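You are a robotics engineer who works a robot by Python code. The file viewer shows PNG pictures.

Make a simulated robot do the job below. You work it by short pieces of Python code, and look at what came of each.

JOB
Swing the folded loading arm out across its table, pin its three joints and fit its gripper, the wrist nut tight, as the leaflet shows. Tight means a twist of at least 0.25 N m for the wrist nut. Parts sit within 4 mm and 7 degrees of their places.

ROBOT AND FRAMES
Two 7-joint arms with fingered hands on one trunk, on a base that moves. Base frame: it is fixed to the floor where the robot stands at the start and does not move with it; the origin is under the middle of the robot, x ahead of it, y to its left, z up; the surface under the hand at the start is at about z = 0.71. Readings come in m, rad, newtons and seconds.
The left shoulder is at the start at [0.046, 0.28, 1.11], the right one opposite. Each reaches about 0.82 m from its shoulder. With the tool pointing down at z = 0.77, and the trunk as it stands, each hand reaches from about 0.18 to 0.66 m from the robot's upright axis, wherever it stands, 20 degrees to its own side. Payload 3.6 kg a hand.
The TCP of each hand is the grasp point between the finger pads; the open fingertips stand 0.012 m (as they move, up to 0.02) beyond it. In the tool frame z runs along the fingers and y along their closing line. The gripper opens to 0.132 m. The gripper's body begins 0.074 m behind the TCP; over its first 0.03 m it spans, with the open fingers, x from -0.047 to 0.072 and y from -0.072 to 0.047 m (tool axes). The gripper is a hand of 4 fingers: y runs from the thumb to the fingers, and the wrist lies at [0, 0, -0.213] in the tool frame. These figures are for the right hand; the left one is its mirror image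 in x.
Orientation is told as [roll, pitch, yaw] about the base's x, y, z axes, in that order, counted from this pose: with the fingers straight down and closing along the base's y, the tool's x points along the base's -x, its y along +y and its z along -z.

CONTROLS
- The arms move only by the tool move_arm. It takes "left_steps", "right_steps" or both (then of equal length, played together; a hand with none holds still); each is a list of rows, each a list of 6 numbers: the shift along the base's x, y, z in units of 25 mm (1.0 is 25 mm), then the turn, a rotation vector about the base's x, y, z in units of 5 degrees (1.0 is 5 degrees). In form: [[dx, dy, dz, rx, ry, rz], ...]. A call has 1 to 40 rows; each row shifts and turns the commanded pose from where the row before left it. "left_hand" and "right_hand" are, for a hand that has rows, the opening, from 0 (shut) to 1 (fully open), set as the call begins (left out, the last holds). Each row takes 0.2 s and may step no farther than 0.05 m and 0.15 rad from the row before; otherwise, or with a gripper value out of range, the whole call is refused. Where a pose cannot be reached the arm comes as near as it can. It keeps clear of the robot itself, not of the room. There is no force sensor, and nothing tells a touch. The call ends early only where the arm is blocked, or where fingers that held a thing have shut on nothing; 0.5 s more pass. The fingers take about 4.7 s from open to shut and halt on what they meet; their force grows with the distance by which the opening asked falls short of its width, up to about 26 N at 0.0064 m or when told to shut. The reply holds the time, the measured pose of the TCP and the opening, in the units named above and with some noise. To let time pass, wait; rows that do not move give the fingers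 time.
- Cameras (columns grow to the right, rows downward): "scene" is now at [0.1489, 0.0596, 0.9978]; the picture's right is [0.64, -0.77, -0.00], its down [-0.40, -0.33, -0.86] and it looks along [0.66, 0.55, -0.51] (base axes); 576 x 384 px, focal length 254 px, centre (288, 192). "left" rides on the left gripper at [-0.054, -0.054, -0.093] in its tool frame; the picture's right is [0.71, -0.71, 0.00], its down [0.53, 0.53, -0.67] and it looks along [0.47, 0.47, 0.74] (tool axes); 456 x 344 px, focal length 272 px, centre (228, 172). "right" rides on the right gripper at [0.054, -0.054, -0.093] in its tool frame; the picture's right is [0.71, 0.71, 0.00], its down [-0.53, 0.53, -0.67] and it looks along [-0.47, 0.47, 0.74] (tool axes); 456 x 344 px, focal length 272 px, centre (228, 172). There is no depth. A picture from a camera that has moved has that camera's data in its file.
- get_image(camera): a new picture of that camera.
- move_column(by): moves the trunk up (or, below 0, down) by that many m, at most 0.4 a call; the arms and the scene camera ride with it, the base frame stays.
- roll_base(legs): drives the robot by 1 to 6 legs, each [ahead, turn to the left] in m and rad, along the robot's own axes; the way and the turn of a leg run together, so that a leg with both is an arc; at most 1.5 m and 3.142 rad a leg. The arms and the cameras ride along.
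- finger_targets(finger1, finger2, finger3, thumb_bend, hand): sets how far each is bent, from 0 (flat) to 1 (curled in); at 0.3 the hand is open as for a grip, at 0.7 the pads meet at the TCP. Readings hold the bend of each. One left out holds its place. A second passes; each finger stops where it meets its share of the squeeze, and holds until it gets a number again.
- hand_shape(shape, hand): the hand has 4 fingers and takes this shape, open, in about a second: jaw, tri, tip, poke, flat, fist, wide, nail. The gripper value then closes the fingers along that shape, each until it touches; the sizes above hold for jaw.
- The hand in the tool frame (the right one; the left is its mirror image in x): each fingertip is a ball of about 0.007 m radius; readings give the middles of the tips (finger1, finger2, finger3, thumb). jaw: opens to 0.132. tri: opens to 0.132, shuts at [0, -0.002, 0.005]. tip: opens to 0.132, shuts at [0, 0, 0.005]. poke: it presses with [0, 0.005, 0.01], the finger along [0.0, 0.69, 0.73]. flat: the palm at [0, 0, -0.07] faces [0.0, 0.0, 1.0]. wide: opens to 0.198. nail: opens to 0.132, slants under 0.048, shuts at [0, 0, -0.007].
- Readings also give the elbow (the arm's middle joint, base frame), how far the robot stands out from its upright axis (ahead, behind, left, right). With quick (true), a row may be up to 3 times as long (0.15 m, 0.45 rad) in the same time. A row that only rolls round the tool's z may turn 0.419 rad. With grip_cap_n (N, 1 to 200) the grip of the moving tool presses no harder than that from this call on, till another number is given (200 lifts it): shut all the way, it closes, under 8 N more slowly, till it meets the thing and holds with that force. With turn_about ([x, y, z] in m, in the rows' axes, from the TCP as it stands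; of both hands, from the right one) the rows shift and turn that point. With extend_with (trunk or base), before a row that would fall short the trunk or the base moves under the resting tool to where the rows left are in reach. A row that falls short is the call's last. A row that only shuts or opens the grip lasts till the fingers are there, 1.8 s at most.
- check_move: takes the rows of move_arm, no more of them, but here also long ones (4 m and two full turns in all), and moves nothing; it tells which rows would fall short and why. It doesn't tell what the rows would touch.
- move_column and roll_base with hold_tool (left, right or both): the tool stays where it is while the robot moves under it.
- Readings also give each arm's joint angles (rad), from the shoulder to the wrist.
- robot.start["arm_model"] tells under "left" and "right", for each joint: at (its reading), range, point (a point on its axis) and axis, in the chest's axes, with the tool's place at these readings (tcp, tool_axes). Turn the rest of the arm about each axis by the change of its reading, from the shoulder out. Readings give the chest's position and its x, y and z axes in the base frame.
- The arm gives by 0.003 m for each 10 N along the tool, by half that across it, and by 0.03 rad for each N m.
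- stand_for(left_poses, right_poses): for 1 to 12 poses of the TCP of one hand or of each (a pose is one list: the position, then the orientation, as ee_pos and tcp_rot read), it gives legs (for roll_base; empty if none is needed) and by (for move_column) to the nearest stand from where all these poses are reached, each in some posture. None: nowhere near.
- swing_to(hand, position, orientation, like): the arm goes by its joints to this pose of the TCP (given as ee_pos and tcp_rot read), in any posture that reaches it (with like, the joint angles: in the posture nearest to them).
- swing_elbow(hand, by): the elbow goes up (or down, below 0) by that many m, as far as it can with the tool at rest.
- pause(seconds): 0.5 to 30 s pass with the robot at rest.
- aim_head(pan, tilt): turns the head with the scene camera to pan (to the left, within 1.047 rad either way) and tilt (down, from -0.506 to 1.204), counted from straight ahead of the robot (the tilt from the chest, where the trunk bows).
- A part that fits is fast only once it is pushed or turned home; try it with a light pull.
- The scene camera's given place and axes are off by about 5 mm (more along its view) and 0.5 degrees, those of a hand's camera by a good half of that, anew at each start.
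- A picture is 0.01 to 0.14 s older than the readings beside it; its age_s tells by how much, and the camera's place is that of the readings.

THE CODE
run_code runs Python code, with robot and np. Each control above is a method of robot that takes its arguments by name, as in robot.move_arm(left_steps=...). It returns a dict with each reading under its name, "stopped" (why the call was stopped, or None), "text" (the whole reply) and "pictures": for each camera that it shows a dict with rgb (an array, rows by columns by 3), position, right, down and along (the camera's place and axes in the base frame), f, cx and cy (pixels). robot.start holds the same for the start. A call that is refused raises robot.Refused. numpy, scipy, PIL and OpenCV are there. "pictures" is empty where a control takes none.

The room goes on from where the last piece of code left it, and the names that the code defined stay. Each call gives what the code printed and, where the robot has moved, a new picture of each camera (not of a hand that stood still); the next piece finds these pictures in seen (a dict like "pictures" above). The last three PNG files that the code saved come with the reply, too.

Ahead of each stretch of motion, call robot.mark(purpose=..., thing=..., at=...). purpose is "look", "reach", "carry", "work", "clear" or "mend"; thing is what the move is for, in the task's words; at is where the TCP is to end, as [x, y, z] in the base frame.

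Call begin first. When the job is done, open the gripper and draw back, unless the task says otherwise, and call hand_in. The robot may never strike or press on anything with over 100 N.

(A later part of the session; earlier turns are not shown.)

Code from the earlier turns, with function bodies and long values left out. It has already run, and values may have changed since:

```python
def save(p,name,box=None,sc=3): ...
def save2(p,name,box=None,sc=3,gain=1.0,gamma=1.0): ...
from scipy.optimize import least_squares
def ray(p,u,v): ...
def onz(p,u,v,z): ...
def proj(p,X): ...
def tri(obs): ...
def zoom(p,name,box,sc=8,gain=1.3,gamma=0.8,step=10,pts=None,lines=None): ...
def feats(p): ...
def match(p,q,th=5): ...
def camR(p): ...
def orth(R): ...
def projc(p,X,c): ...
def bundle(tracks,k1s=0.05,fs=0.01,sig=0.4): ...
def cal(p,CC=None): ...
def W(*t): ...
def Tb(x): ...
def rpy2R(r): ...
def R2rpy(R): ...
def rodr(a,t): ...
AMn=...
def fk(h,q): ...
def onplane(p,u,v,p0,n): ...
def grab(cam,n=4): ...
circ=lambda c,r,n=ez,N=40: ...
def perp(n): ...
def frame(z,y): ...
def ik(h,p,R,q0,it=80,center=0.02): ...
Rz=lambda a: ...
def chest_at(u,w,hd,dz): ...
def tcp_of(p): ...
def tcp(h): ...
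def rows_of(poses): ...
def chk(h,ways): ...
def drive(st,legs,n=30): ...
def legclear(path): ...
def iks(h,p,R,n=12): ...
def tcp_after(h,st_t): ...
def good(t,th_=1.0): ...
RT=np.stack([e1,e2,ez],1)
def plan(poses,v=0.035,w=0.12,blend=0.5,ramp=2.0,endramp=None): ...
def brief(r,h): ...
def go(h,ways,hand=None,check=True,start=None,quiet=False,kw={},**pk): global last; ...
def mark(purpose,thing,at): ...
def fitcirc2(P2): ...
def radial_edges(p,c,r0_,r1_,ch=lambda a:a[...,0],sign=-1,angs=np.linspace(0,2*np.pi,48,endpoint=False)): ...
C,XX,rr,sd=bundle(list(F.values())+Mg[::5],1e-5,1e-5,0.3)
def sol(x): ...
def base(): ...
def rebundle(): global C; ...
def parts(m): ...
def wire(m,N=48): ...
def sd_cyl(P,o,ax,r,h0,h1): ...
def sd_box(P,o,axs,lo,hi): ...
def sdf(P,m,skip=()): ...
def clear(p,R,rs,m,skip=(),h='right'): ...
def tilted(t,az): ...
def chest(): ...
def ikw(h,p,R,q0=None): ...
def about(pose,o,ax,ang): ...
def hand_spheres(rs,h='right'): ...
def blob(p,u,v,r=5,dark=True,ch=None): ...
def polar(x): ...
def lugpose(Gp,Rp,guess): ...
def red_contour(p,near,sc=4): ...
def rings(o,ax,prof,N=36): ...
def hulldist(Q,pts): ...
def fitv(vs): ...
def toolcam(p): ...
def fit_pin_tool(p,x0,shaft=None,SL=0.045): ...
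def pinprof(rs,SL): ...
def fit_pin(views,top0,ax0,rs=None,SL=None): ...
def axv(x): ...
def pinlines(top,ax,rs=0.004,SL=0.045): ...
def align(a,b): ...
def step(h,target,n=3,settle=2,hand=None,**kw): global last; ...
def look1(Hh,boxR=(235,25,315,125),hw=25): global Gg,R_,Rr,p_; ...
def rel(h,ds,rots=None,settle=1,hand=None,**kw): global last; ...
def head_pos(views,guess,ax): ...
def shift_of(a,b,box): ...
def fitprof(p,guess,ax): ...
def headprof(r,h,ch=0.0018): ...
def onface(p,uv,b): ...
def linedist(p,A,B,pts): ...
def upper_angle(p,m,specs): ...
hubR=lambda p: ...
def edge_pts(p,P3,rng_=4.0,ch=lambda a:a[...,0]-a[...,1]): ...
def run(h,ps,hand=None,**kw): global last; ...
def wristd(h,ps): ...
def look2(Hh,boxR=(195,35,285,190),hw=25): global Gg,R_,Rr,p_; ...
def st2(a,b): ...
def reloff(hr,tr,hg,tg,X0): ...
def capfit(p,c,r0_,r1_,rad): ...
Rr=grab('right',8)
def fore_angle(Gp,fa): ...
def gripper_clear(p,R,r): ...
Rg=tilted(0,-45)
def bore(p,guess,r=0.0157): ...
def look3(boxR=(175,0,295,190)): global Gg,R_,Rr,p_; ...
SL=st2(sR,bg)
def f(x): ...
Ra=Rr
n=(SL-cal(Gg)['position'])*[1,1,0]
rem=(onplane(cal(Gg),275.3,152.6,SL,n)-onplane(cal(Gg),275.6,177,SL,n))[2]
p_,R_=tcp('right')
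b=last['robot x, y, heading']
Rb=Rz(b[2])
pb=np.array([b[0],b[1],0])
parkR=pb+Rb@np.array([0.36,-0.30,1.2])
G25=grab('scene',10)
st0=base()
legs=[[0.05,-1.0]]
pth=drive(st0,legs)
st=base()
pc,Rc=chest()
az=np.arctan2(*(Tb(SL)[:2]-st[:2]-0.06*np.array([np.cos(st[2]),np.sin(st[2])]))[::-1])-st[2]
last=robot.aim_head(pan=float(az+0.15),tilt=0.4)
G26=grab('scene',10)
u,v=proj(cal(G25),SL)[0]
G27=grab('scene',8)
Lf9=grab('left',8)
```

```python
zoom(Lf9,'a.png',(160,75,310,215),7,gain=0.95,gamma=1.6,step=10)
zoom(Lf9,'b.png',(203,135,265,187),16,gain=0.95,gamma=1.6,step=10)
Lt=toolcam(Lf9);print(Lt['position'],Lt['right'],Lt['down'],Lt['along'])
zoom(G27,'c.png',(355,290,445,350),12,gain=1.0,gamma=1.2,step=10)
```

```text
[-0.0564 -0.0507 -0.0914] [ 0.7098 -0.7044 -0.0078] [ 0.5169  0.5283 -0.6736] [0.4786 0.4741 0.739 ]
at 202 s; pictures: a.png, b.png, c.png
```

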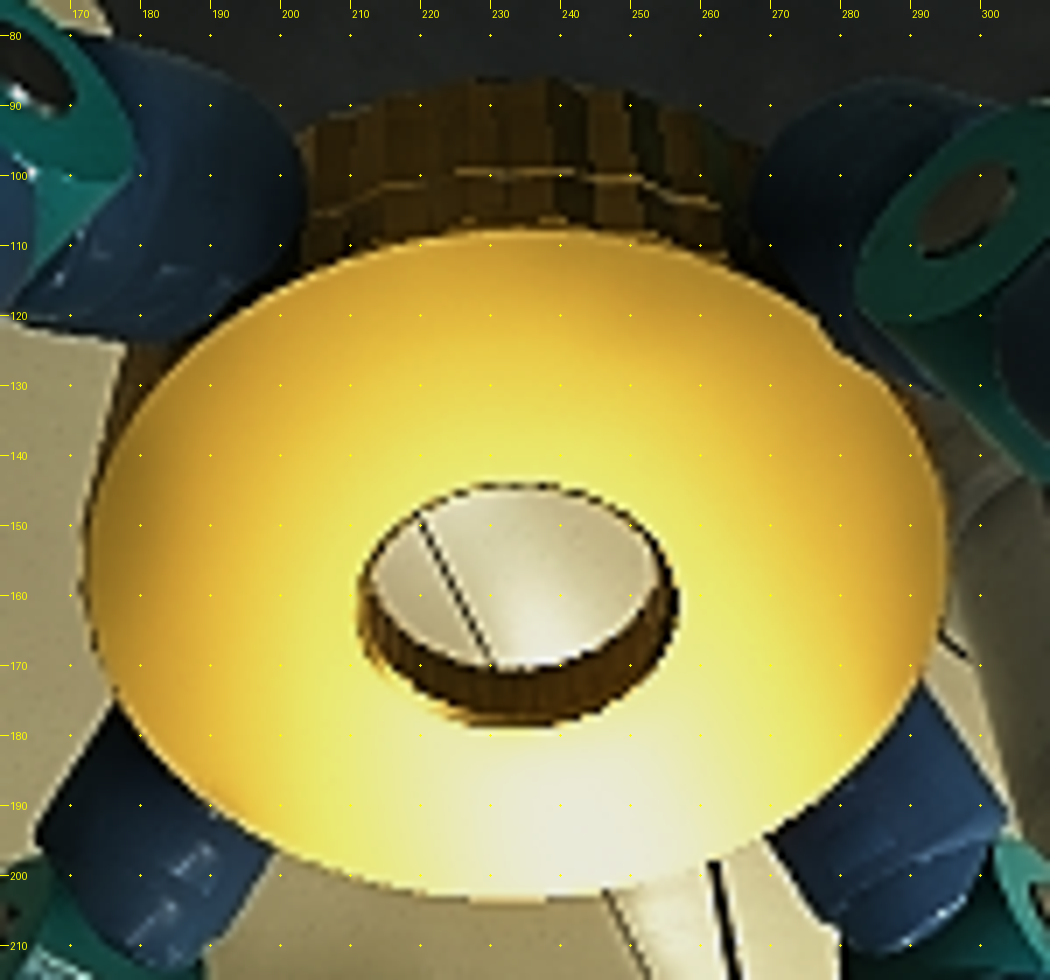

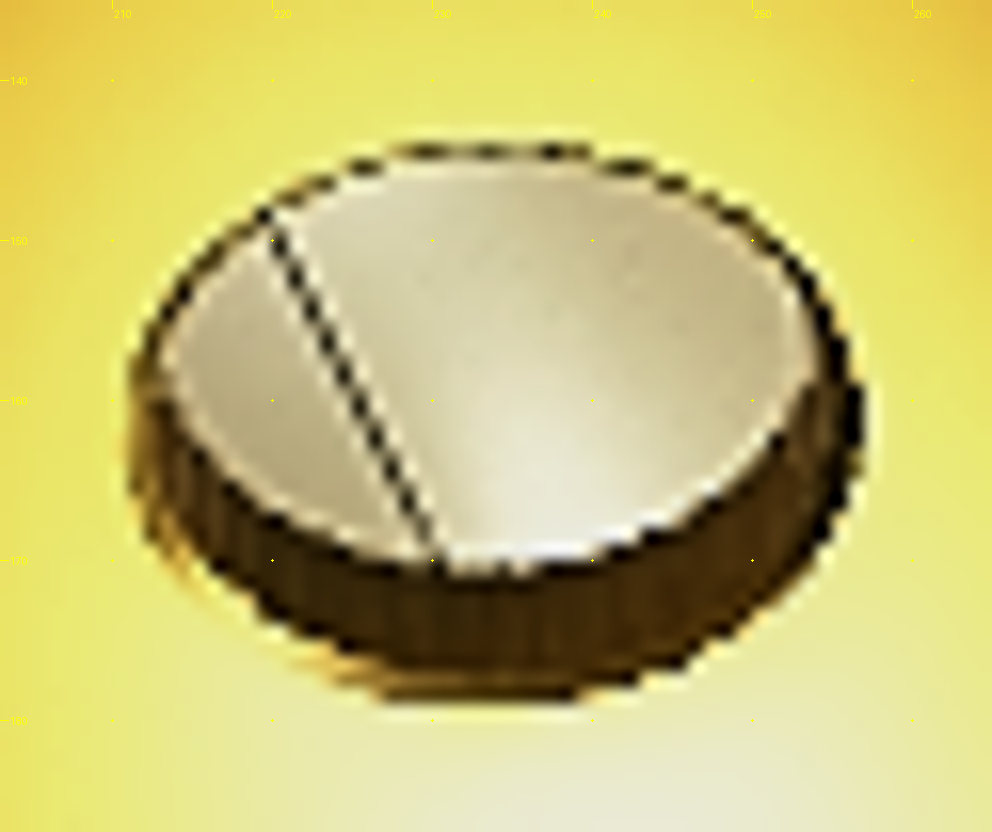

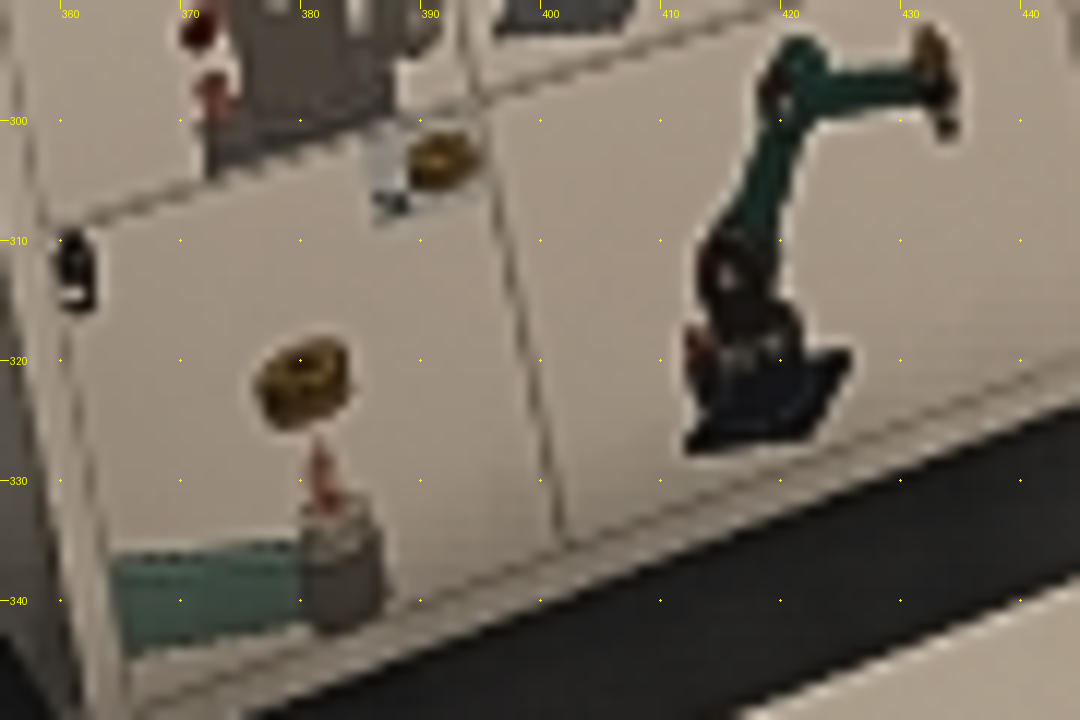

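```python
za=lambda x,y:(160+x/7,75+y/7)
zb=lambda x,y:(203+x/16,135+y/16)
outer=np.array([za(*a) for a in [(535,228),(400,243),(300,280),(200,345),(140,405),(100,490),(88,570),(98,650),(130,725),(200,802),(300,861),(400,890),(505,903),(600,890),(700,865),(790,820),(870,755),(925,665),(947,550),(930,455),(780,290),(700,255),(620,234)]])
hole=np.array([zb(*a) for a in [(490,144),(360,160),(260,207),(180,275),(128,400),(150,520),(260,622),(370,675),(480,703),(600,690),(700,655),(800,570),(865,420),(830,300),(760,222),(630,160)]])
def fitnut(Lt,outer,hole,Rn=0.027,tilt=True):
    def res(x):
        c=x[:3];n=np.array([x[3],x[4],1.]) if tilt else np.array([0,0,1.]);n/=np.linalg.norm(n)
        out=[]
        for P_,r in((outer,Rn),(hole,x[5])):
            for u,v in P_:
                o,d=ray(Lt,u,v);X=o+d*((c-o)@n)/(d@n);out.append(np.linalg.norm(X-c)-r)
        return np.array(out)*1000
    s=least_squares(res,[0,0,0,0,0,0.009]);return s.x,np.std(s.fun)
for Rn in (0.026,0.027,0.028):
    for tl in (True,False):
        x,e=fitnut(Lt,outer,hole,Rn,tl);print(Rn,tl,x[:3]*1000,np.degrees(x[3:5]),x[5]*1000,e)
print(C)
tp=np.array([robot.get_image(camera='left')['left_fingertips'] if 'left_fingertips' in robot.get_image(camera='left') else last['left_fingertips'] for i in range(10)]);print(tp.mean(0),tp.std(0))
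```

```text
0.026 True [-1.0424  0.4678 -2.8123] [0.3585 1.1092] 9.657834956564292 0.19660739544293168
0.026 False [-1.4315  0.1541 -3.493 ] [0. 0.] 9.661093730987295 0.23865796552096427
0.027 True [1.0852 2.4341 0.5937] [0.3585 1.1092] 10.029290159576602 0.20416921849919198
0.027 False [ 0.6812  2.1083 -0.1132] [-0.0322  0.    ] 10.032671645312718 0.24783708365312104
0.028 True [3.2129 4.4003 3.9998] [0.3585 1.1092] 10.400745350627147 0.21173104141065607
0.028 False [2.7939 4.0624 3.2667] [-0.3738  0.    ] 10.404252088676145 0.2570162351001802
[[ 0.0067 -0.0009 -0.0047  0.0026  0.0049 -0.0002 -0.      0.    ]
 [-0.004  -0.0002  0.0021 -0.0061  0.0032  0.0081  0.     -0.    ]
 [-0.0052  0.0006 -0.001  -0.0032 -0.      0.005   0.     -0.    ]]
[[-0.0286  0.0008  0.0042]
 [-0.0003  0.0322  0.0054]
 [ 0.0304 -0.0002  0.005 ]
 [ 0.0004 -0.0254  0.0048]] [[0. 0. 0.]
 [0. 0. 0.]
 [0. 0. 0.]
 [0. 0. 0.]]
at 202 s; pictures: none, as the robot has not moved
```

```python
Gc=cal(G27)
for z in (1.105,1.107,1.109): print(Tb(onz(Gc,323.9,192.6,z)))
print(Tb(onz(Gc,322.7,208.3,1.078)), Tb(Gc['position']), SL)
nutT=np.array([0.001,0.003,0.0])
p0,R0=tcp('left');print(Tb(p0),Tb(R0[:,0]),Tb(R0[:,1]),Tb(R0[:,2]))
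def Rdown(az): # az: angle of the tool's y from e2, CCW from above, degrees
    return RT@Rz(np.radians(az))@frame((0,0,-1),(0,1,0))
print(Tb(Rdown(24)[:,1]))
q=np.array(last['left_joint angles'])
cS=W(0.5067,0.3233,0)
for az in range(24,200,15):
    R=Rdown(az);p=cS+[0,0,1.197]-R@nutT
    r=ikw('left',p,R,q);q=r[0];print(az,r,Tb(R@[-.054,-.054,0]),wristd('left',[(p,R),(p-[0,0,0.115],R)]))
```

```text
[0.5109 0.3199 1.105 ]
[0.5066 0.3222 1.107 ]
[0.5024 0.3244 1.109 ]
[0.5084 0.3217 1.078 ] [0.1718 0.5002 1.2657] [0.4229 0.4272 1.0761]
[0.5579 0.6786 1.3056] [-0.9112 -0.4119  0.0025] [-0.4119  0.9112  0.0033] [-0.0036  0.002  -1.    ]
[-0.4067  0.9135  0.    ]
24 (array([ 1.73,  0.7 , -1.59,  1.34, -1.26,  1.4 ,  0.55]), np.float64(0.0), array([0.52, 0.61, 1.45])) [ 0.0713 -0.0274  0.    ] (np.float64(0.514), np.float64(0.515))
39 (array([ 1.74,  0.71, -1.62,  1.34, -1.24,  1.39,  0.81]), np.float64(0.0), array([0.52, 0.61, 1.45])) [ 0.0759 -0.008   0.    ] (np.float64(0.513), np.float64(0.515))
54 (array([ 1.75,  0.71, -1.62,  1.34, -1.24,  1.39,  1.07]), np.float64(0.0), array([0.52, 0.61, 1.45])) [0.0754 0.0119 0.    ] (np.float64(0.513), np.float64(0.515))
69 (array([ 1.75,  0.71, -1.62,  1.35, -1.24,  1.39,  1.33]), np.float64(0.0), array([0.52, 0.61, 1.45])) [0.0698 0.0311 0.    ] (np.float64(0.512), np.float64(0.514))
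84 (array([ 1.75,  0.71, -1.63,  1.35, -1.23,  1.38,  1.6 ]), np.float64(0.0), array([0.52, 0.61, 1.46])) [0.0593 0.0481 0.    ] (np.float64(0.511), np.float64(0.513))
99 (array([ 1.76,  0.72, -1.65,  1.36, -1.22,  1.37,  1.86]), np.float64(0.0), array([0.52, 0.61, 1.46])) [0.0449 0.0618 0.    ] (np.float64(0.511), np.float64(0.512))
114 (array([ 1.78,  0.72, -1.68,  1.36, -1.19,  1.35,  2.11]), np.float64(0.0), array([0.52, 0.61, 1.46])) [0.0274 0.0713 0.    ] (np.float64(0.51), np.float64(0.512))
129 (array([ 1.82,  0.71, -1.75,  1.37, -1.15,  1.31,  2.36]), np.float64(0.0), array([0.51, 0.61, 1.47])) [0.008  0.0759 0.    ] (np.float64(0.509), np.float64(0.511))
144 (array([ 1.89,  0.7 , -1.86,  1.37, -1.06,  1.24,  2.59]), np.float64(0.0), array([0.5 , 0.6 , 1.49])) [-0.0119  0.0754  0.    ] (np.float64(0.508), np.float64(0.51))
159 (array([ 2.  ,  0.66, -2.05,  1.37, -0.9 ,  1.14,  2.78]), np.float64(0.0), array([0.49, 0.6 , 1.51])) [-0.0311  0.0698  0.    ] (np.float64(0.508), np.float64(0.51))
174 (array([ 2.12,  0.57, -2.28,  1.37, -0.65,  1.03,  2.91]), np.float64(0.0), array([0.46, 0.58, 1.54])) [-0.0481  0.0593  0.    ] (np.float64(0.508), np.float64(0.509))
189 (array([ 2.22,  0.46, -2.5 ,  1.36, -0.37,  0.95,  3.  ]), np.float64(0.0003), array([0.42, 0.56, 1.56])) [-0.0618  0.0449  0.    ] (np.float64(0.507), np.float64(0.509))
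at 202 s; pictures: none, as the robot has not moved
```

```python
cS=W(0.5070,0.3226,0)
Rn0=Rdown(148)
pH=cS+[0,0,1.197]-Rn0@nutT
mark('carry','wrist nut',cS+[0,0,1.092]-Rn0@nutT)
mid=W(0.512,0.355,1.245)
go('left',[(mid,Rdown(135)),(pH,Rn0)],v=0.035,w=0.135,blend=1.0)
G28=grab('scene',8);Lf10=grab('left',8)
zoom(G28,'a.png',(250,80,400,260),6,step=10)
zoom(Lf10,'b.png',(160,20,310,215),6,gain=1.1,step=10)
```

```text
t 205.8 stopped None | left T [0.507  0.3233 1.1961] z [ 0.0004 -0.0008 -1.    ] y [-0.5312 -0.8472  0.0005] w 0.0449
   q [ 1.501  0.681 -1.19   1.368 -1.541  1.651  2.773] elbow [0.5336 0.6138 1.3858] bend [0.57, 0.55, 0.56, 0.58] tips [[-0.0286, 0.0008, 0.0042], [-0.0003, 0.0322, 0.0054], [0.0304, -0.0002, 0.005], [0.0004, -0.0254, 0.0048]]
    ["left joints allow a turn about the tool's z of: [5.76, -0.175]"]
   rows 18 err mm [-0.7276 -2.4065 -0.9355] deg [-0.0442 -0.022  -0.0875]
at 206 s; pictures: scene, left, a.png, b.png
```

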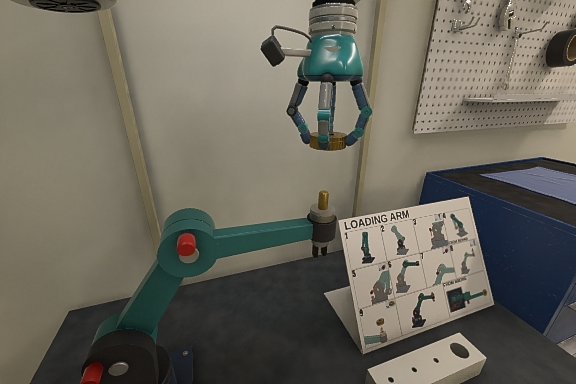

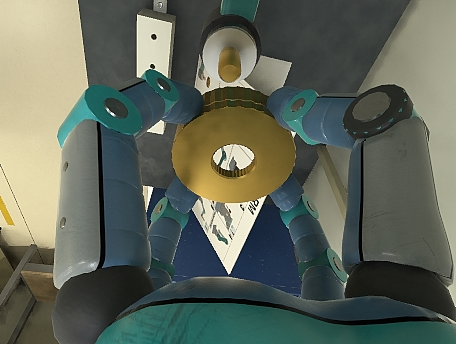

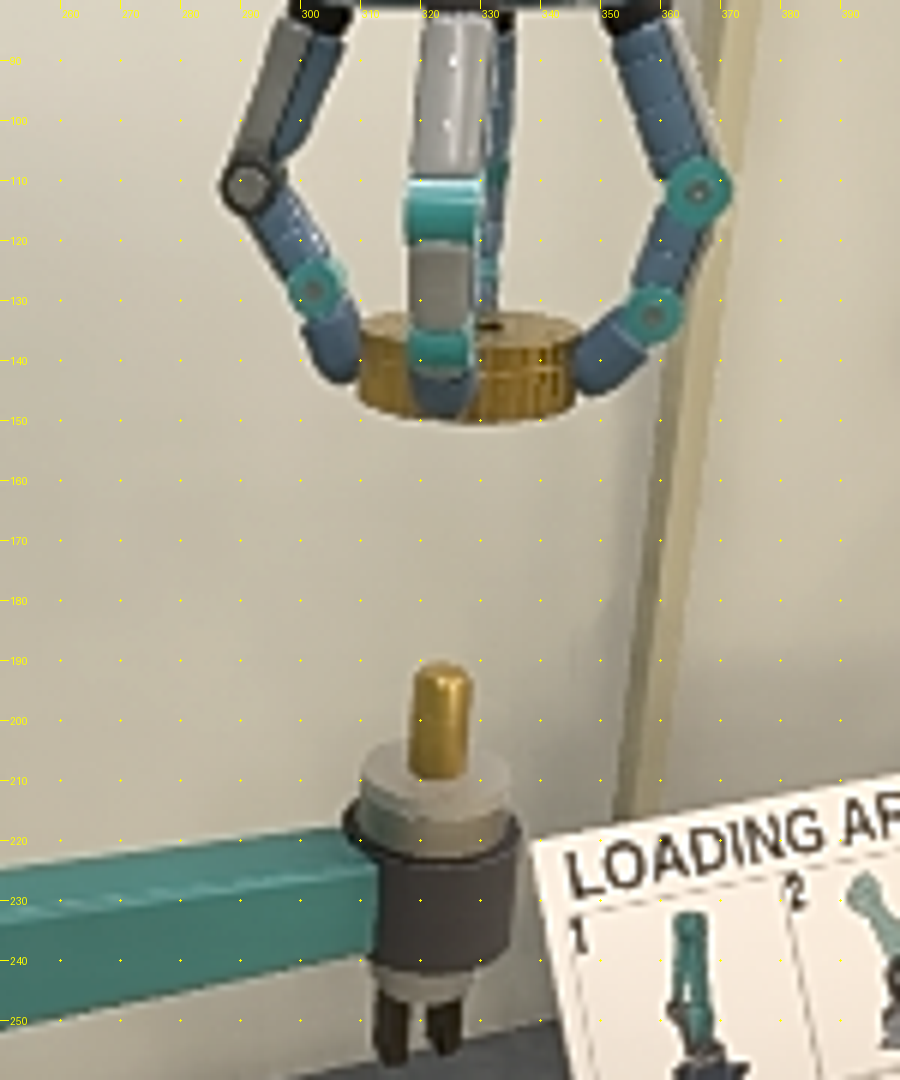

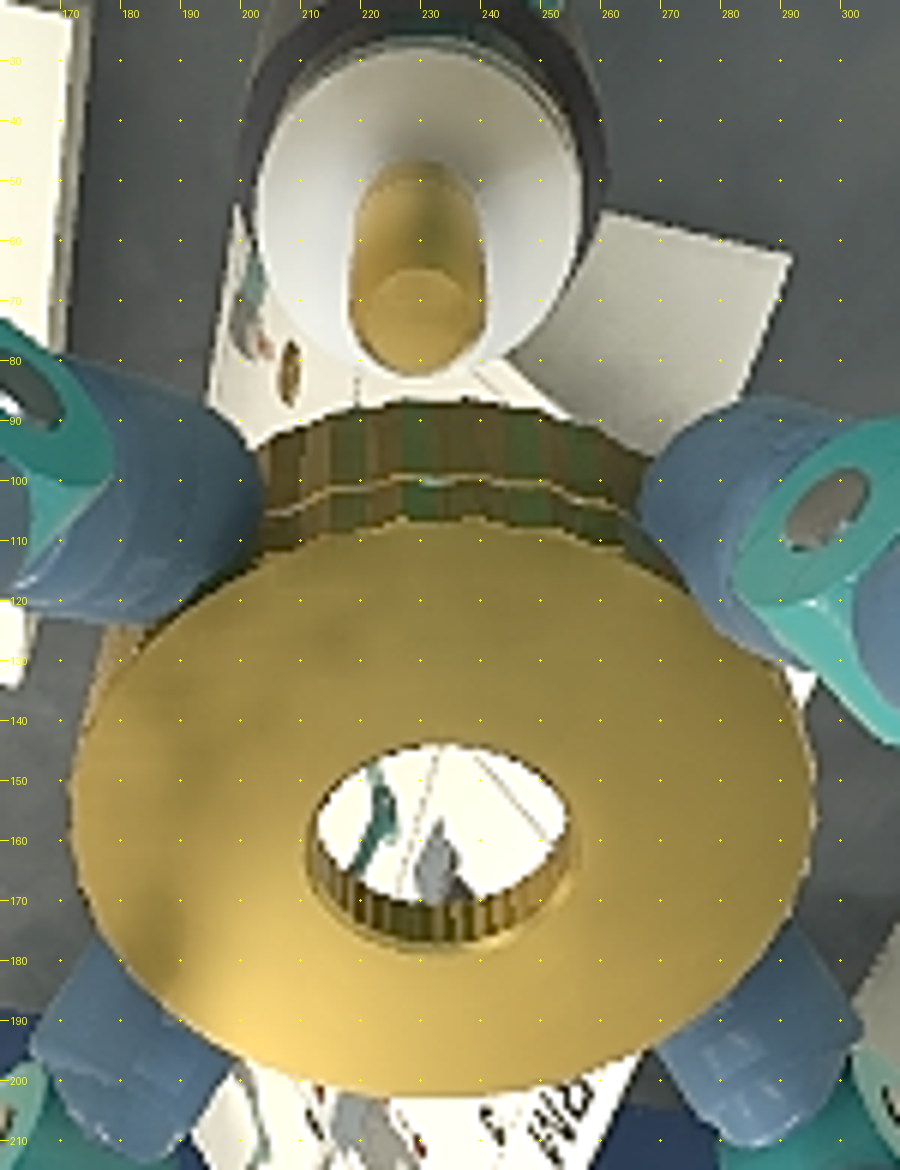

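```python
Lc=cal(Lf10);Lt=toolcam(Lf10);Gc=cal(G28);pt,Rt=tcp_of(Lf10)
nb=pt+Rt@np.array([0.0009,0.0024,0.0003]);print('nut by left',Tb(nb))
print('stem top',Tb(onz(Lc,229.6,73.6,1.107)))
E=radial_edges(Lf10,(230,54.6),23,30,ch=lambda a:a[...,2],sign=-1,angs=np.radians(np.r_[175:235:6,305:400:6]))
for z in(1.074,1.076,1.078,1.080):
    P2=np.array([Tb(onz(Lc,u,v,z))[:2] for u,v in E]);print(z,fitcirc2(P2))
# head: lateral offset
d=cS-np.array(Gc['position']);d[2]=0;d/=np.linalg.norm(d);lat=np.cross([0,0,1],d)
def onv(G,u,v):
    o,r=ray(G,u,v);X=o+r*((cS-o)@d)/(r@d);return round((X-cS)@lat*1000,2),round(X[2],4)
print('lat dir',Tb(lat))
for n_,uv in dict(nutL=(309.8,146.3),nutR=(346.0,147.0),nuttop=(328.6,134.4),stem=(323.9,192.6),fl=(322.7,208.3),flL=(310.1,208),flR=(335.4,208.7),slL=(307,216.8),slR=(337,218.3)).items():print(n_,onv(Gc,*uv))
zoom(G28,'a.png',(298,122,358,158),16,step=10)
zoom(Lf10,'b.png',(190,10,270,95),12,gain=1.0,step=10)
```

```text
nut by left [0.5065 0.3208 1.1958]
stem top [0.505  0.3237 1.107 ]
1.074 (array([0.5058, 0.3239, 0.0207]), np.float64(0.00039630503606722224))
1.076 (array([0.5056, 0.3246, 0.0205]), np.float64(0.0003926049832600039))
1.078 (array([0.5054, 0.3253, 0.0203]), np.float64(0.0003889040532142158))
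1.08 (array([0.5052, 0.3259, 0.0201]), np.float64(0.0003852022374188778))
lat dir [0.4674 0.884  0.    ]
nutL (np.float64(24.42), np.float64(1.1809))
nutR (np.float64(-28.93), np.float64(1.1817))
nuttop (np.float64(-2.42), np.float64(1.1994))
stem (np.float64(-0.79), np.float64(1.1068))
fl (np.float64(-0.4), np.float64(1.0787))
flL (np.float64(20.32), np.float64(1.0777))
flR (np.float64(-20.98), np.float64(1.0796))
slL (np.float64(24.95), np.float64(1.0607))
slR (np.float64(-24.88), np.float64(1.0621))
at 206 s; pictures: a.png, b.png
```

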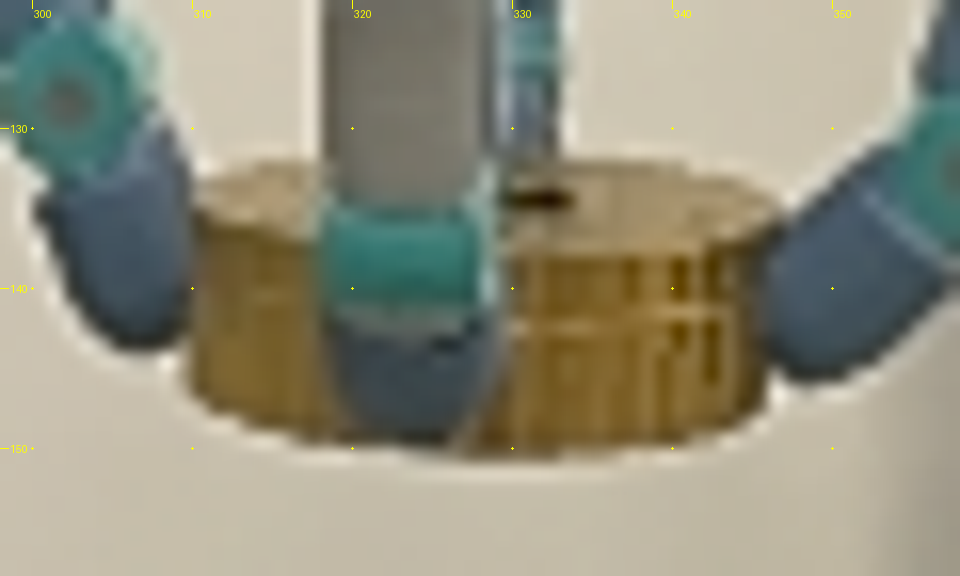

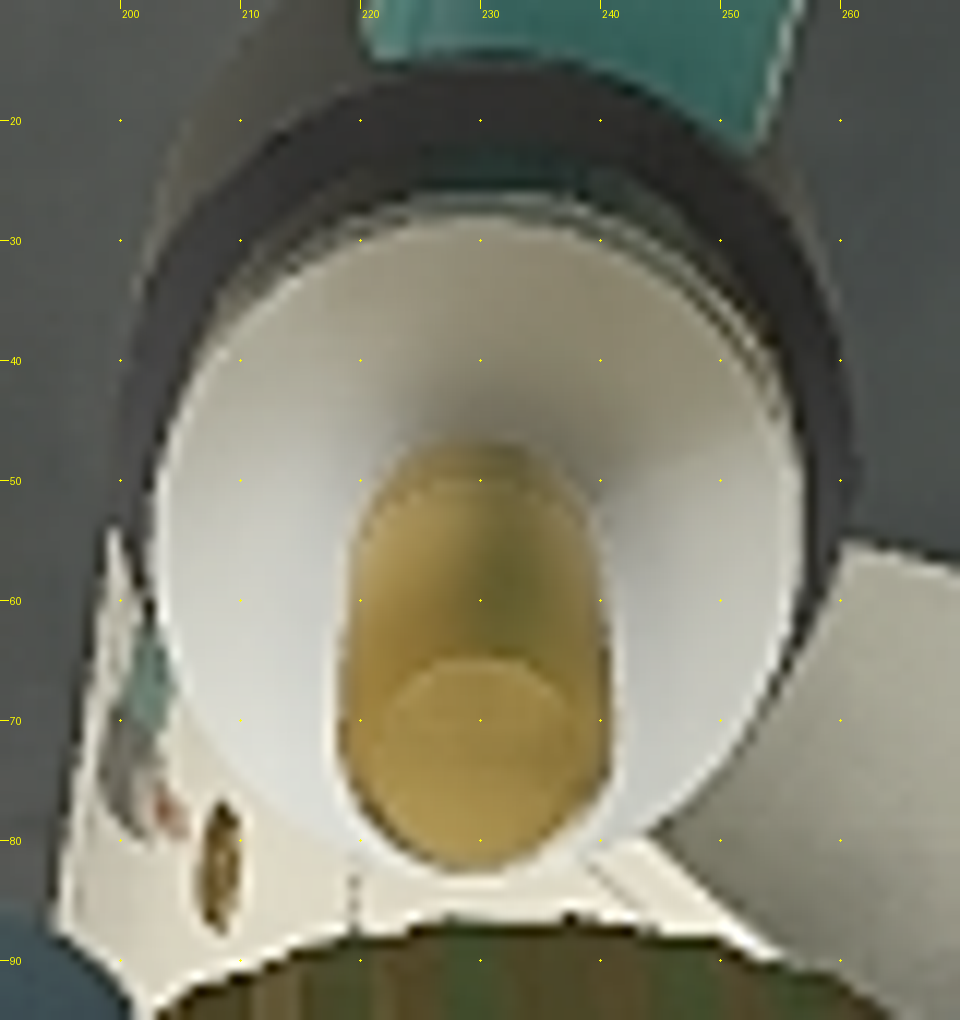

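```python
wts=np.array([.14,.28,.28,.2,.1]);lw=np.array([.35,.4,.25,0,0])
rel('left',[[-1.0*l,2.4*l,-77*w] for w,l in zip(wts,lw)],rots=[[0.9*l,0,0] for l in lw],settle=1)
G29=grab('scene',8);Lf11=grab('left',8)
zoom(G29,'a.png',(290,165,360,235),14,step=10)
zoom(Lf11,'b.png',(160,60,310,215),6,gain=1.1,step=10)
```

```text
t 207.5 stopped None | left T [0.5077 0.3264 1.1205] z [ 0.0023  0.018  -0.9998] y [-0.5303 -0.8477 -0.0165] w 0.0449
   q [ 1.393  0.641 -1.257  1.36  -1.627  1.546  2.773] elbow [0.5317 0.614  1.3494] bend [0.57, 0.55, 0.56, 0.58] tips [[-0.0286, 0.0008, 0.0042], [-0.0003, 0.0322, 0.0054], [0.0304, -0.0002, 0.005], [0.0004, -0.0254, 0.0048]]
    ["left joints allow a turn about the tool's z of: [5.76, -0.175]"]
   asked [ -1.    2.4 -77. ] got [  0.6718   3.1153 -75.5547]
at 207 s; pictures: scene, left, a.png, b.png
```

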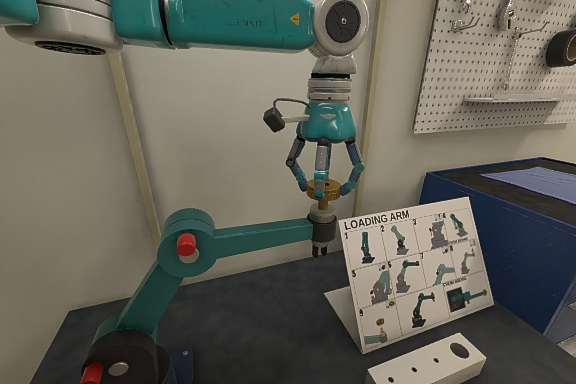

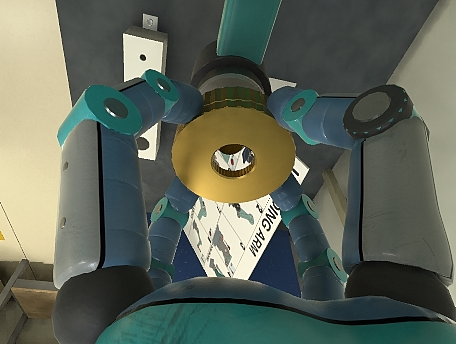

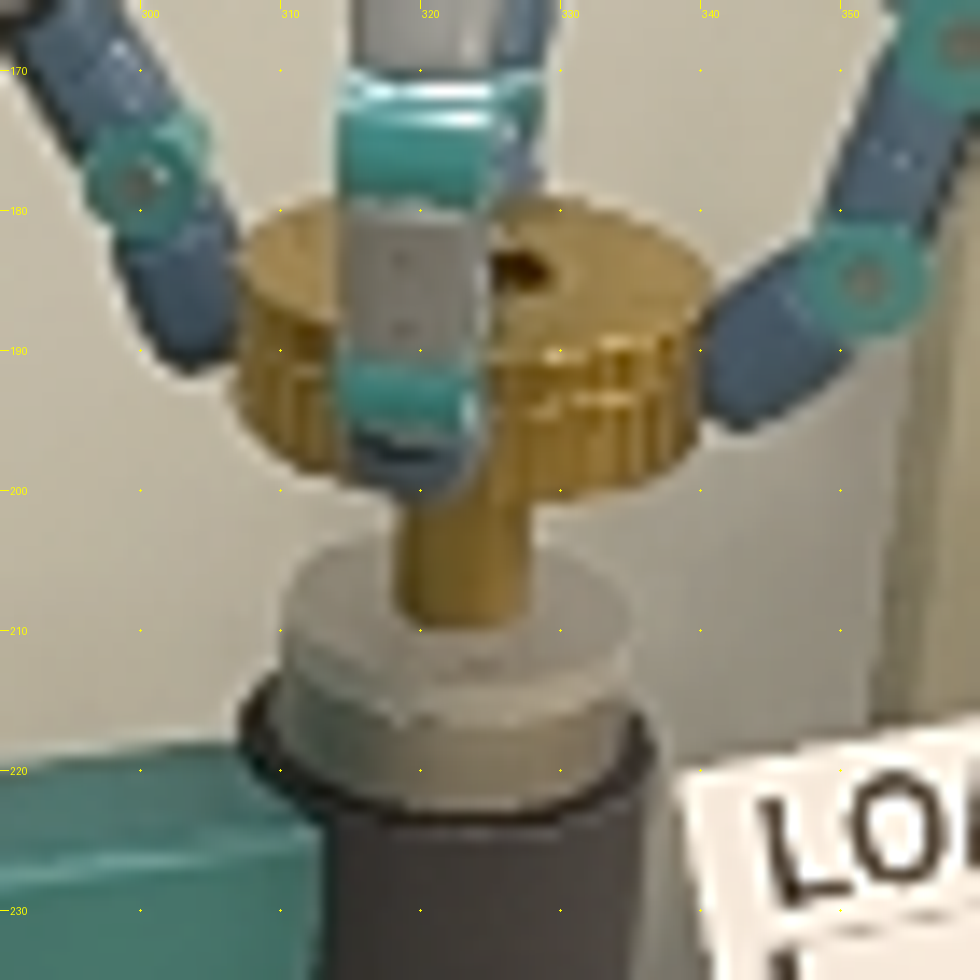

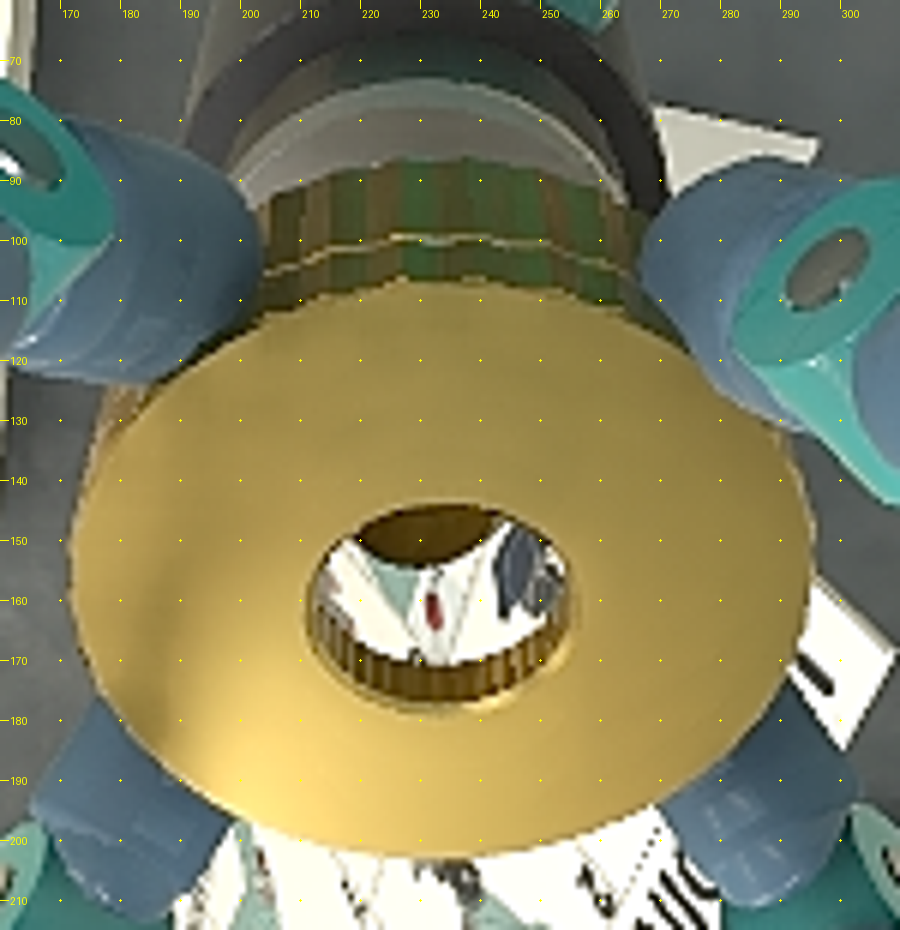

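```python
Gc=cal(G29)
for n_,uv in dict(nutL=(306.4,193.3),nutR=(340.2,195.5),topL=(307,183.8),topR=(341.1,185.3),stemL=(318,204),stemR=(328,204),flL=(310.1,208.3),flR=(335.3,208.7)).items():print(n_,onv(Gc,*uv))
Lt=toolcam(Lf11);pt,Rt=tcp_of(Lf11)
zl=lambda x,y:(160+x/6,60+y/6)
fl=np.array([zl(*a) for a in [(232,178),(270,135),(320,101),(370,85),(420,79),(470,82),(520,99),(570,132),(610,178),(628,215)]])
for z in (0.044,0.046,0.048,0.05):
    P2=np.array([onz(Lt,u,v,z)[:2] for u,v in fl])
    s=least_squares(lambda c:np.linalg.norm(P2-c,axis=1)-0.0205,[0,0]);print(z,s.x*1000,np.std(s.fun)*1000,Tb(Rt@np.r_[s.x-[0.0009,0.0024],0])*1000)
st=np.array([zl(*a) for a in [(350,538),(380,560),(420,568),(460,560),(490,540),(510,515)]])
for z in (0.015,0.017,0.019):
    P2=np.array([onz(Lt,u,v,z)[:2] for u,v in st])
    s=least_squares(lambda c:np.linalg.norm(P2-c,axis=1)-0.007,[0,0]);print('stem',z,s.x*1000,np.std(s.fun)*1000,Tb(Rt@np.r_[s.x-[0.0009,0.0024],0])*1000)
print(shift_of(G28,G29,(312,224,336,256)))
```

```text
nutL (np.float64(27.23), np.float64(1.1038))
nutR (np.float64(-26.79), np.float64(1.1035))
topL (np.float64(26.76), np.float64(1.1204))
topR (np.float64(-26.78), np.float64(1.121))
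stemL (np.float64(7.63), np.float64(1.086))
stemR (np.float64(-8.54), np.float64(1.0872))
flL (np.float64(20.28), np.float64(1.0772))
flR (np.float64(-20.83), np.float64(1.0796))
0.044 [-1.0479  2.0658] 0.1347457485466165 [-1.4743  1.3161  0.0202]
0.046 [-0.4542  2.5578] 0.07805037096217136 [-1.2318  0.5842  0.0076]
0.048 [0.1391 3.0491] 0.05396268230977792 [-0.9893 -0.1468 -0.0049]
0.05 [0.732  3.5398] 0.09694961427221856 [-0.7468 -0.8771 -0.0175]
stem 0.015 [0.2013 3.4647] 0.11657090022023647 [-1.1569 -0.5321 -0.0122]
stem 0.017 [1.4014 4.5774] 0.15005770111888028 [-0.7295 -2.1116 -0.0396]
stem 0.019 [2.6015 5.69  ] 0.18817414153130005 [-0.302 -3.691 -0.067]
(array([0., 0.]), 0.992)
at 207 s; pictures: none, as the robot has not moved
```

```python
rel('left',[[-0.7,0.15,-7],[-0.5,0.2,-10],[0,0.1,-6],[0,0.1,-4],[0,0,-2.5],[0,0,-1.5]],settle=1)
G30=grab('scene',8);Lf12=grab('left',8)
zoom(G30,'a.png',(290,180,360,250),14,step=10)
zoom(Lf12,'b.png',(160,60,310,215),6,gain=1.1,step=10)
print('sleeve',shift_of(G28,G30,(312,230,336,256)),'nut in hand',shift_of(Lf11,Lf12,(210,92,258,115)))
```

```text
t 209.4 stopped None | left T [0.5064 0.3252 1.0908] z [ 0.0042  0.0173 -0.9998] y [-0.5295 -0.8481 -0.0169] w 0.0449
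   q [ 1.351  0.623 -1.279  1.353 -1.662  1.501  2.773] elbow [0.5293 0.6101 1.3333] bend [0.57, 0.55, 0.56, 0.58] tips [[-0.0286, 0.0008, 0.0042], [-0.0003, 0.0322, 0.0054], [0.0304, -0.0002, 0.005], [0.0004, -0.0254, 0.0048]]
    ["left joints allow a turn about the tool's z of: [5.76, -0.175]"]
   asked [ -1.2    0.55 -31.  ] got [ -1.2378  -1.1497 -29.7167]
sleeve (array([-0.125,  0.   ]), 0.984) nut in hand (array([0., 0.]), 0.947)
at 209 s; pictures: scene, left, a.png, b.png
```

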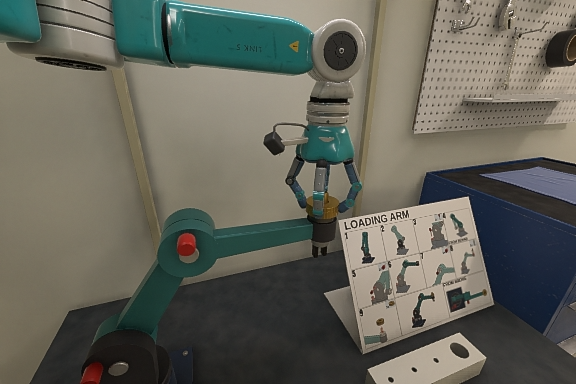

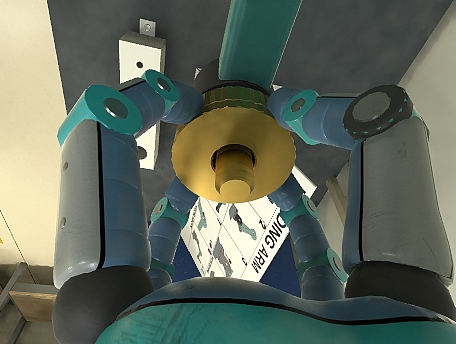

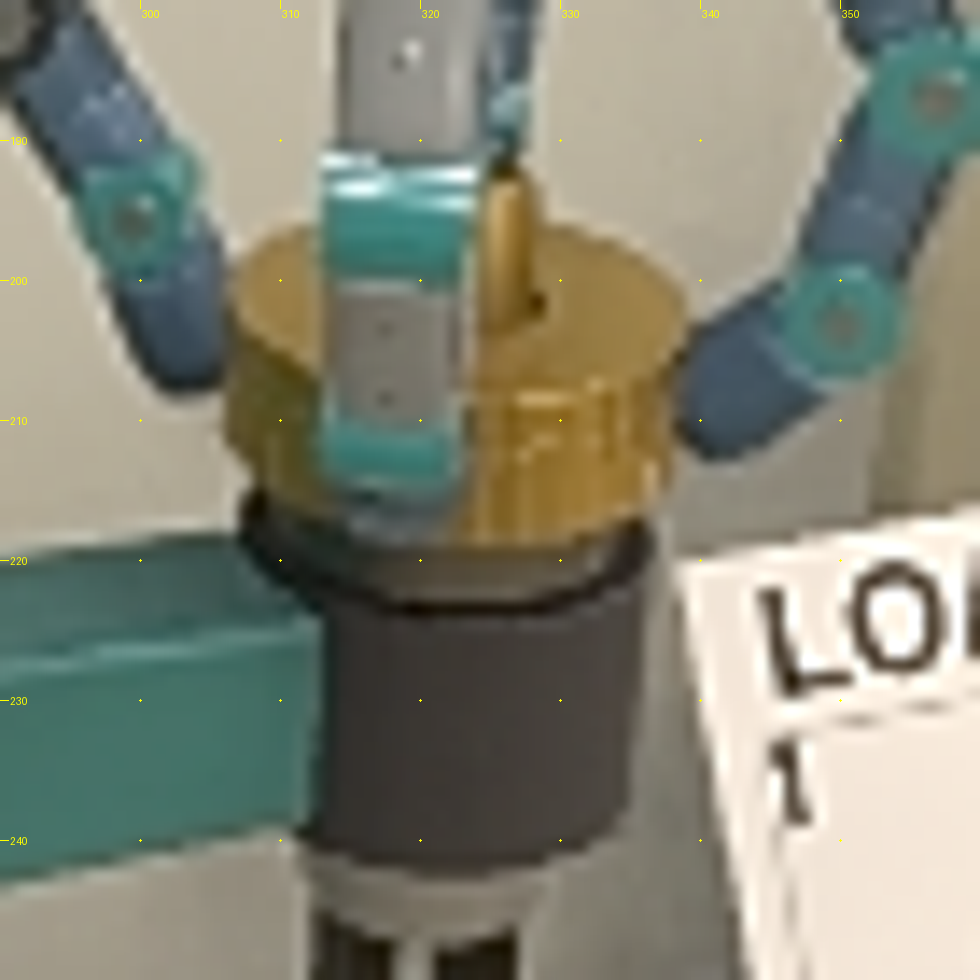

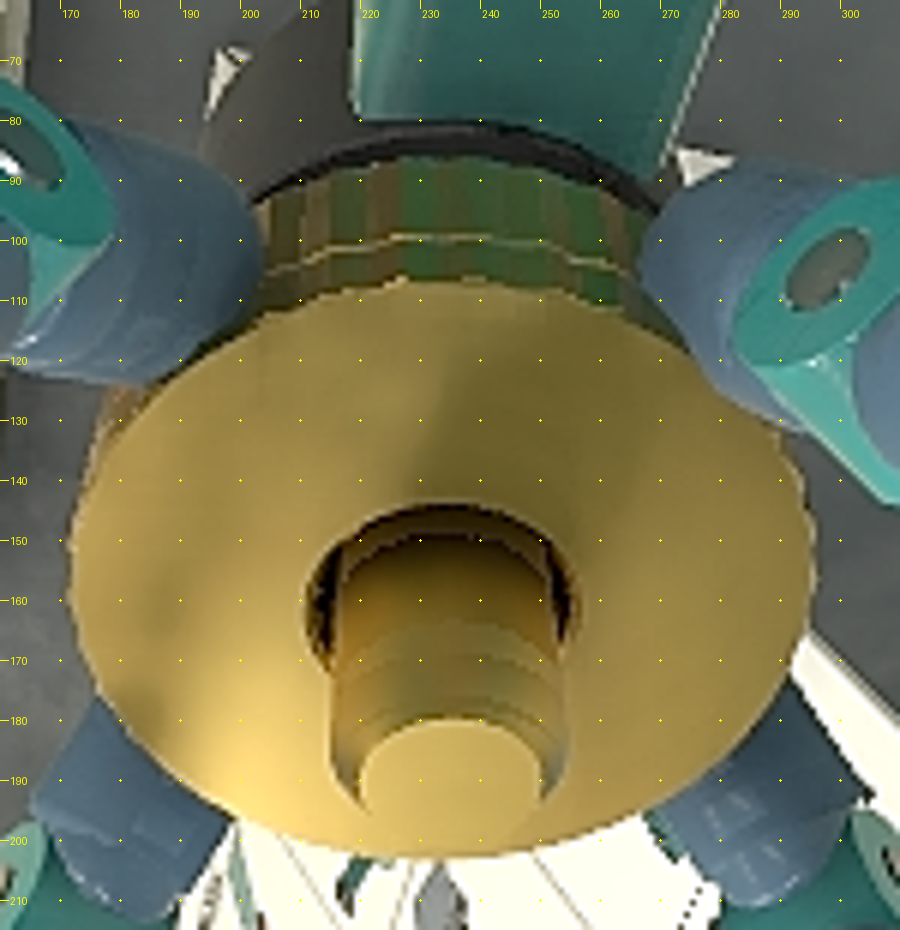

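```python
def nutstate(tag=''):
    global Gn,Ln
    Gn=grab('scene',8);Ln=grab('left',8)
    zoom(Gn,'a.png',(290,180,360,260),12,step=10)
    zoom(Ln,'b.png',(160,60,310,240),5.5,gain=1.1,step=10)
    print('sleeve',shift_of(G28,Gn,(312,230,336,256)),'hub',shift_of(G28,Gn,(165,220,210,270)),'nut rim in hand',shift_of(Lf11,Ln,(210,92,258,115)))
    return Gn,Ln
rel('left',[[0,0,-1.5],[0,0,-1.2]],settle=1)
G31,Lf13=nutstate()
print('hand in head',shift_of(G30,G31,(340,180,362,213)),'nut',shift_of(G30,G31,(329,193,341,208)))
```

```text
t 210.5 stopped None | left T [0.507  0.3255 1.0877] z [ 0.0054  0.0126 -0.9999] y [-0.5289 -0.8486 -0.0136] w 0.0449
   q [ 1.346  0.625 -1.281  1.354 -1.665  1.494  2.773] elbow [0.5311 0.6137 1.3311] bend [0.57, 0.55, 0.56, 0.58] tips [[-0.0283, 0.0001, 0.0038], [-0.0003, 0.0324, 0.0052], [0.0314, -0.0001, 0.0049], [0.0004, -0.0254, 0.0048]]
    ["left joints allow a turn about the tool's z of: [5.76, -0.175]"]
   asked [ 0.   0.  -2.7] got [ 0.5286  0.3123 -3.1388]
sleeve (array([-0.375,  0.25 ]), 0.963) hub (array([-0.5  ,  0.125]), 0.99) nut rim in hand (array([-0.25,  1.  ]), 0.869)
hand in head (array([-0.25,  1.25]), 0.978) nut (array([-0.125,  1.125]), 0.988)
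at 210 s; pictures: scene, a.png, b.png
```

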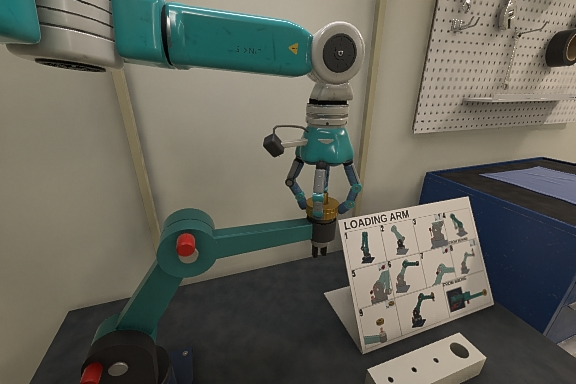

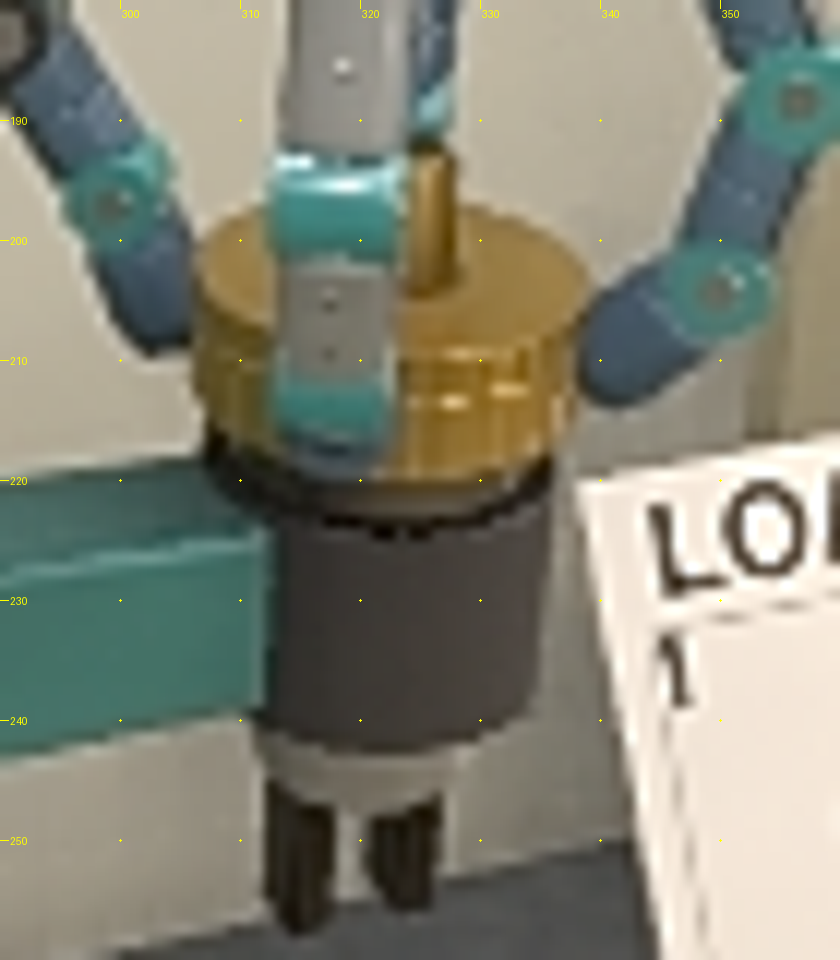

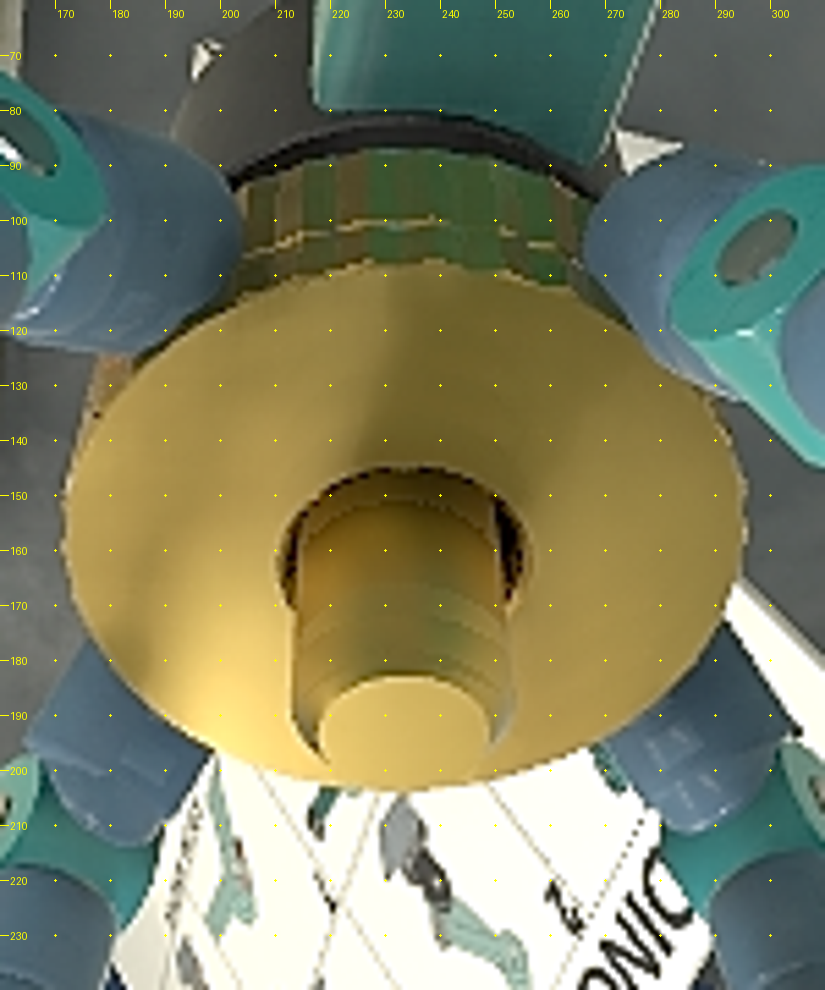

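```python
axT=np.array([0.002,0.016,-1.0]);axT/=np.linalg.norm(axT)
nutT=np.array([0.0012,0.003,0.005])
def screw(degs,down,settle=1,hand=None,**kw):
    p,R=tcp('left');degs=np.array(degs,float)
    ds=[axT*down*a/degs.sum() for a in degs];rs=[axT*a for a in degs]
    rel('left',ds,rots=rs,settle=settle,hand=hand,turn_about=[float(v) for v in R@nutT],**kw)
p,R=tcp('left');mark('work','wrist nut',p-[0,0,0.003])
degs=[4]+[8.2]*14+[4]
screw(degs,1.0)
G32,Lf14=nutstate()
```

```text
t 214.4 stopped None | left T [0.5073 0.3193 1.085 ] z [ 0.0014  0.018  -0.9998] y [-0.4223  0.9063  0.0157] w 0.0452
   q [ 1.375  0.606 -1.33   1.307 -1.627  1.464  0.606] elbow [0.5281 0.6028 1.338 ] bend [0.57, 0.55, 0.56, 0.58] tips [[-0.0283, 0.0001, 0.0038], [0.0003, 0.0325, 0.004], [0.03, 0.0008, 0.0056], [0.0004, -0.0254, 0.0048]]
    ["left joints allow a turn about the tool's z of: [3.491, -2.443]"]
   asked [ 0.002   0.016  -0.9999] got [ 0.3443 -6.2469 -2.6668]
sleeve (array([-0.5  ,  1.125]), 0.922) hub (array([-0.25 ,  0.125]), 0.989) nut rim in hand (array([1.   , 0.125]), 0.722)
at 214 s; pictures: scene, left, a.png, b.png
```

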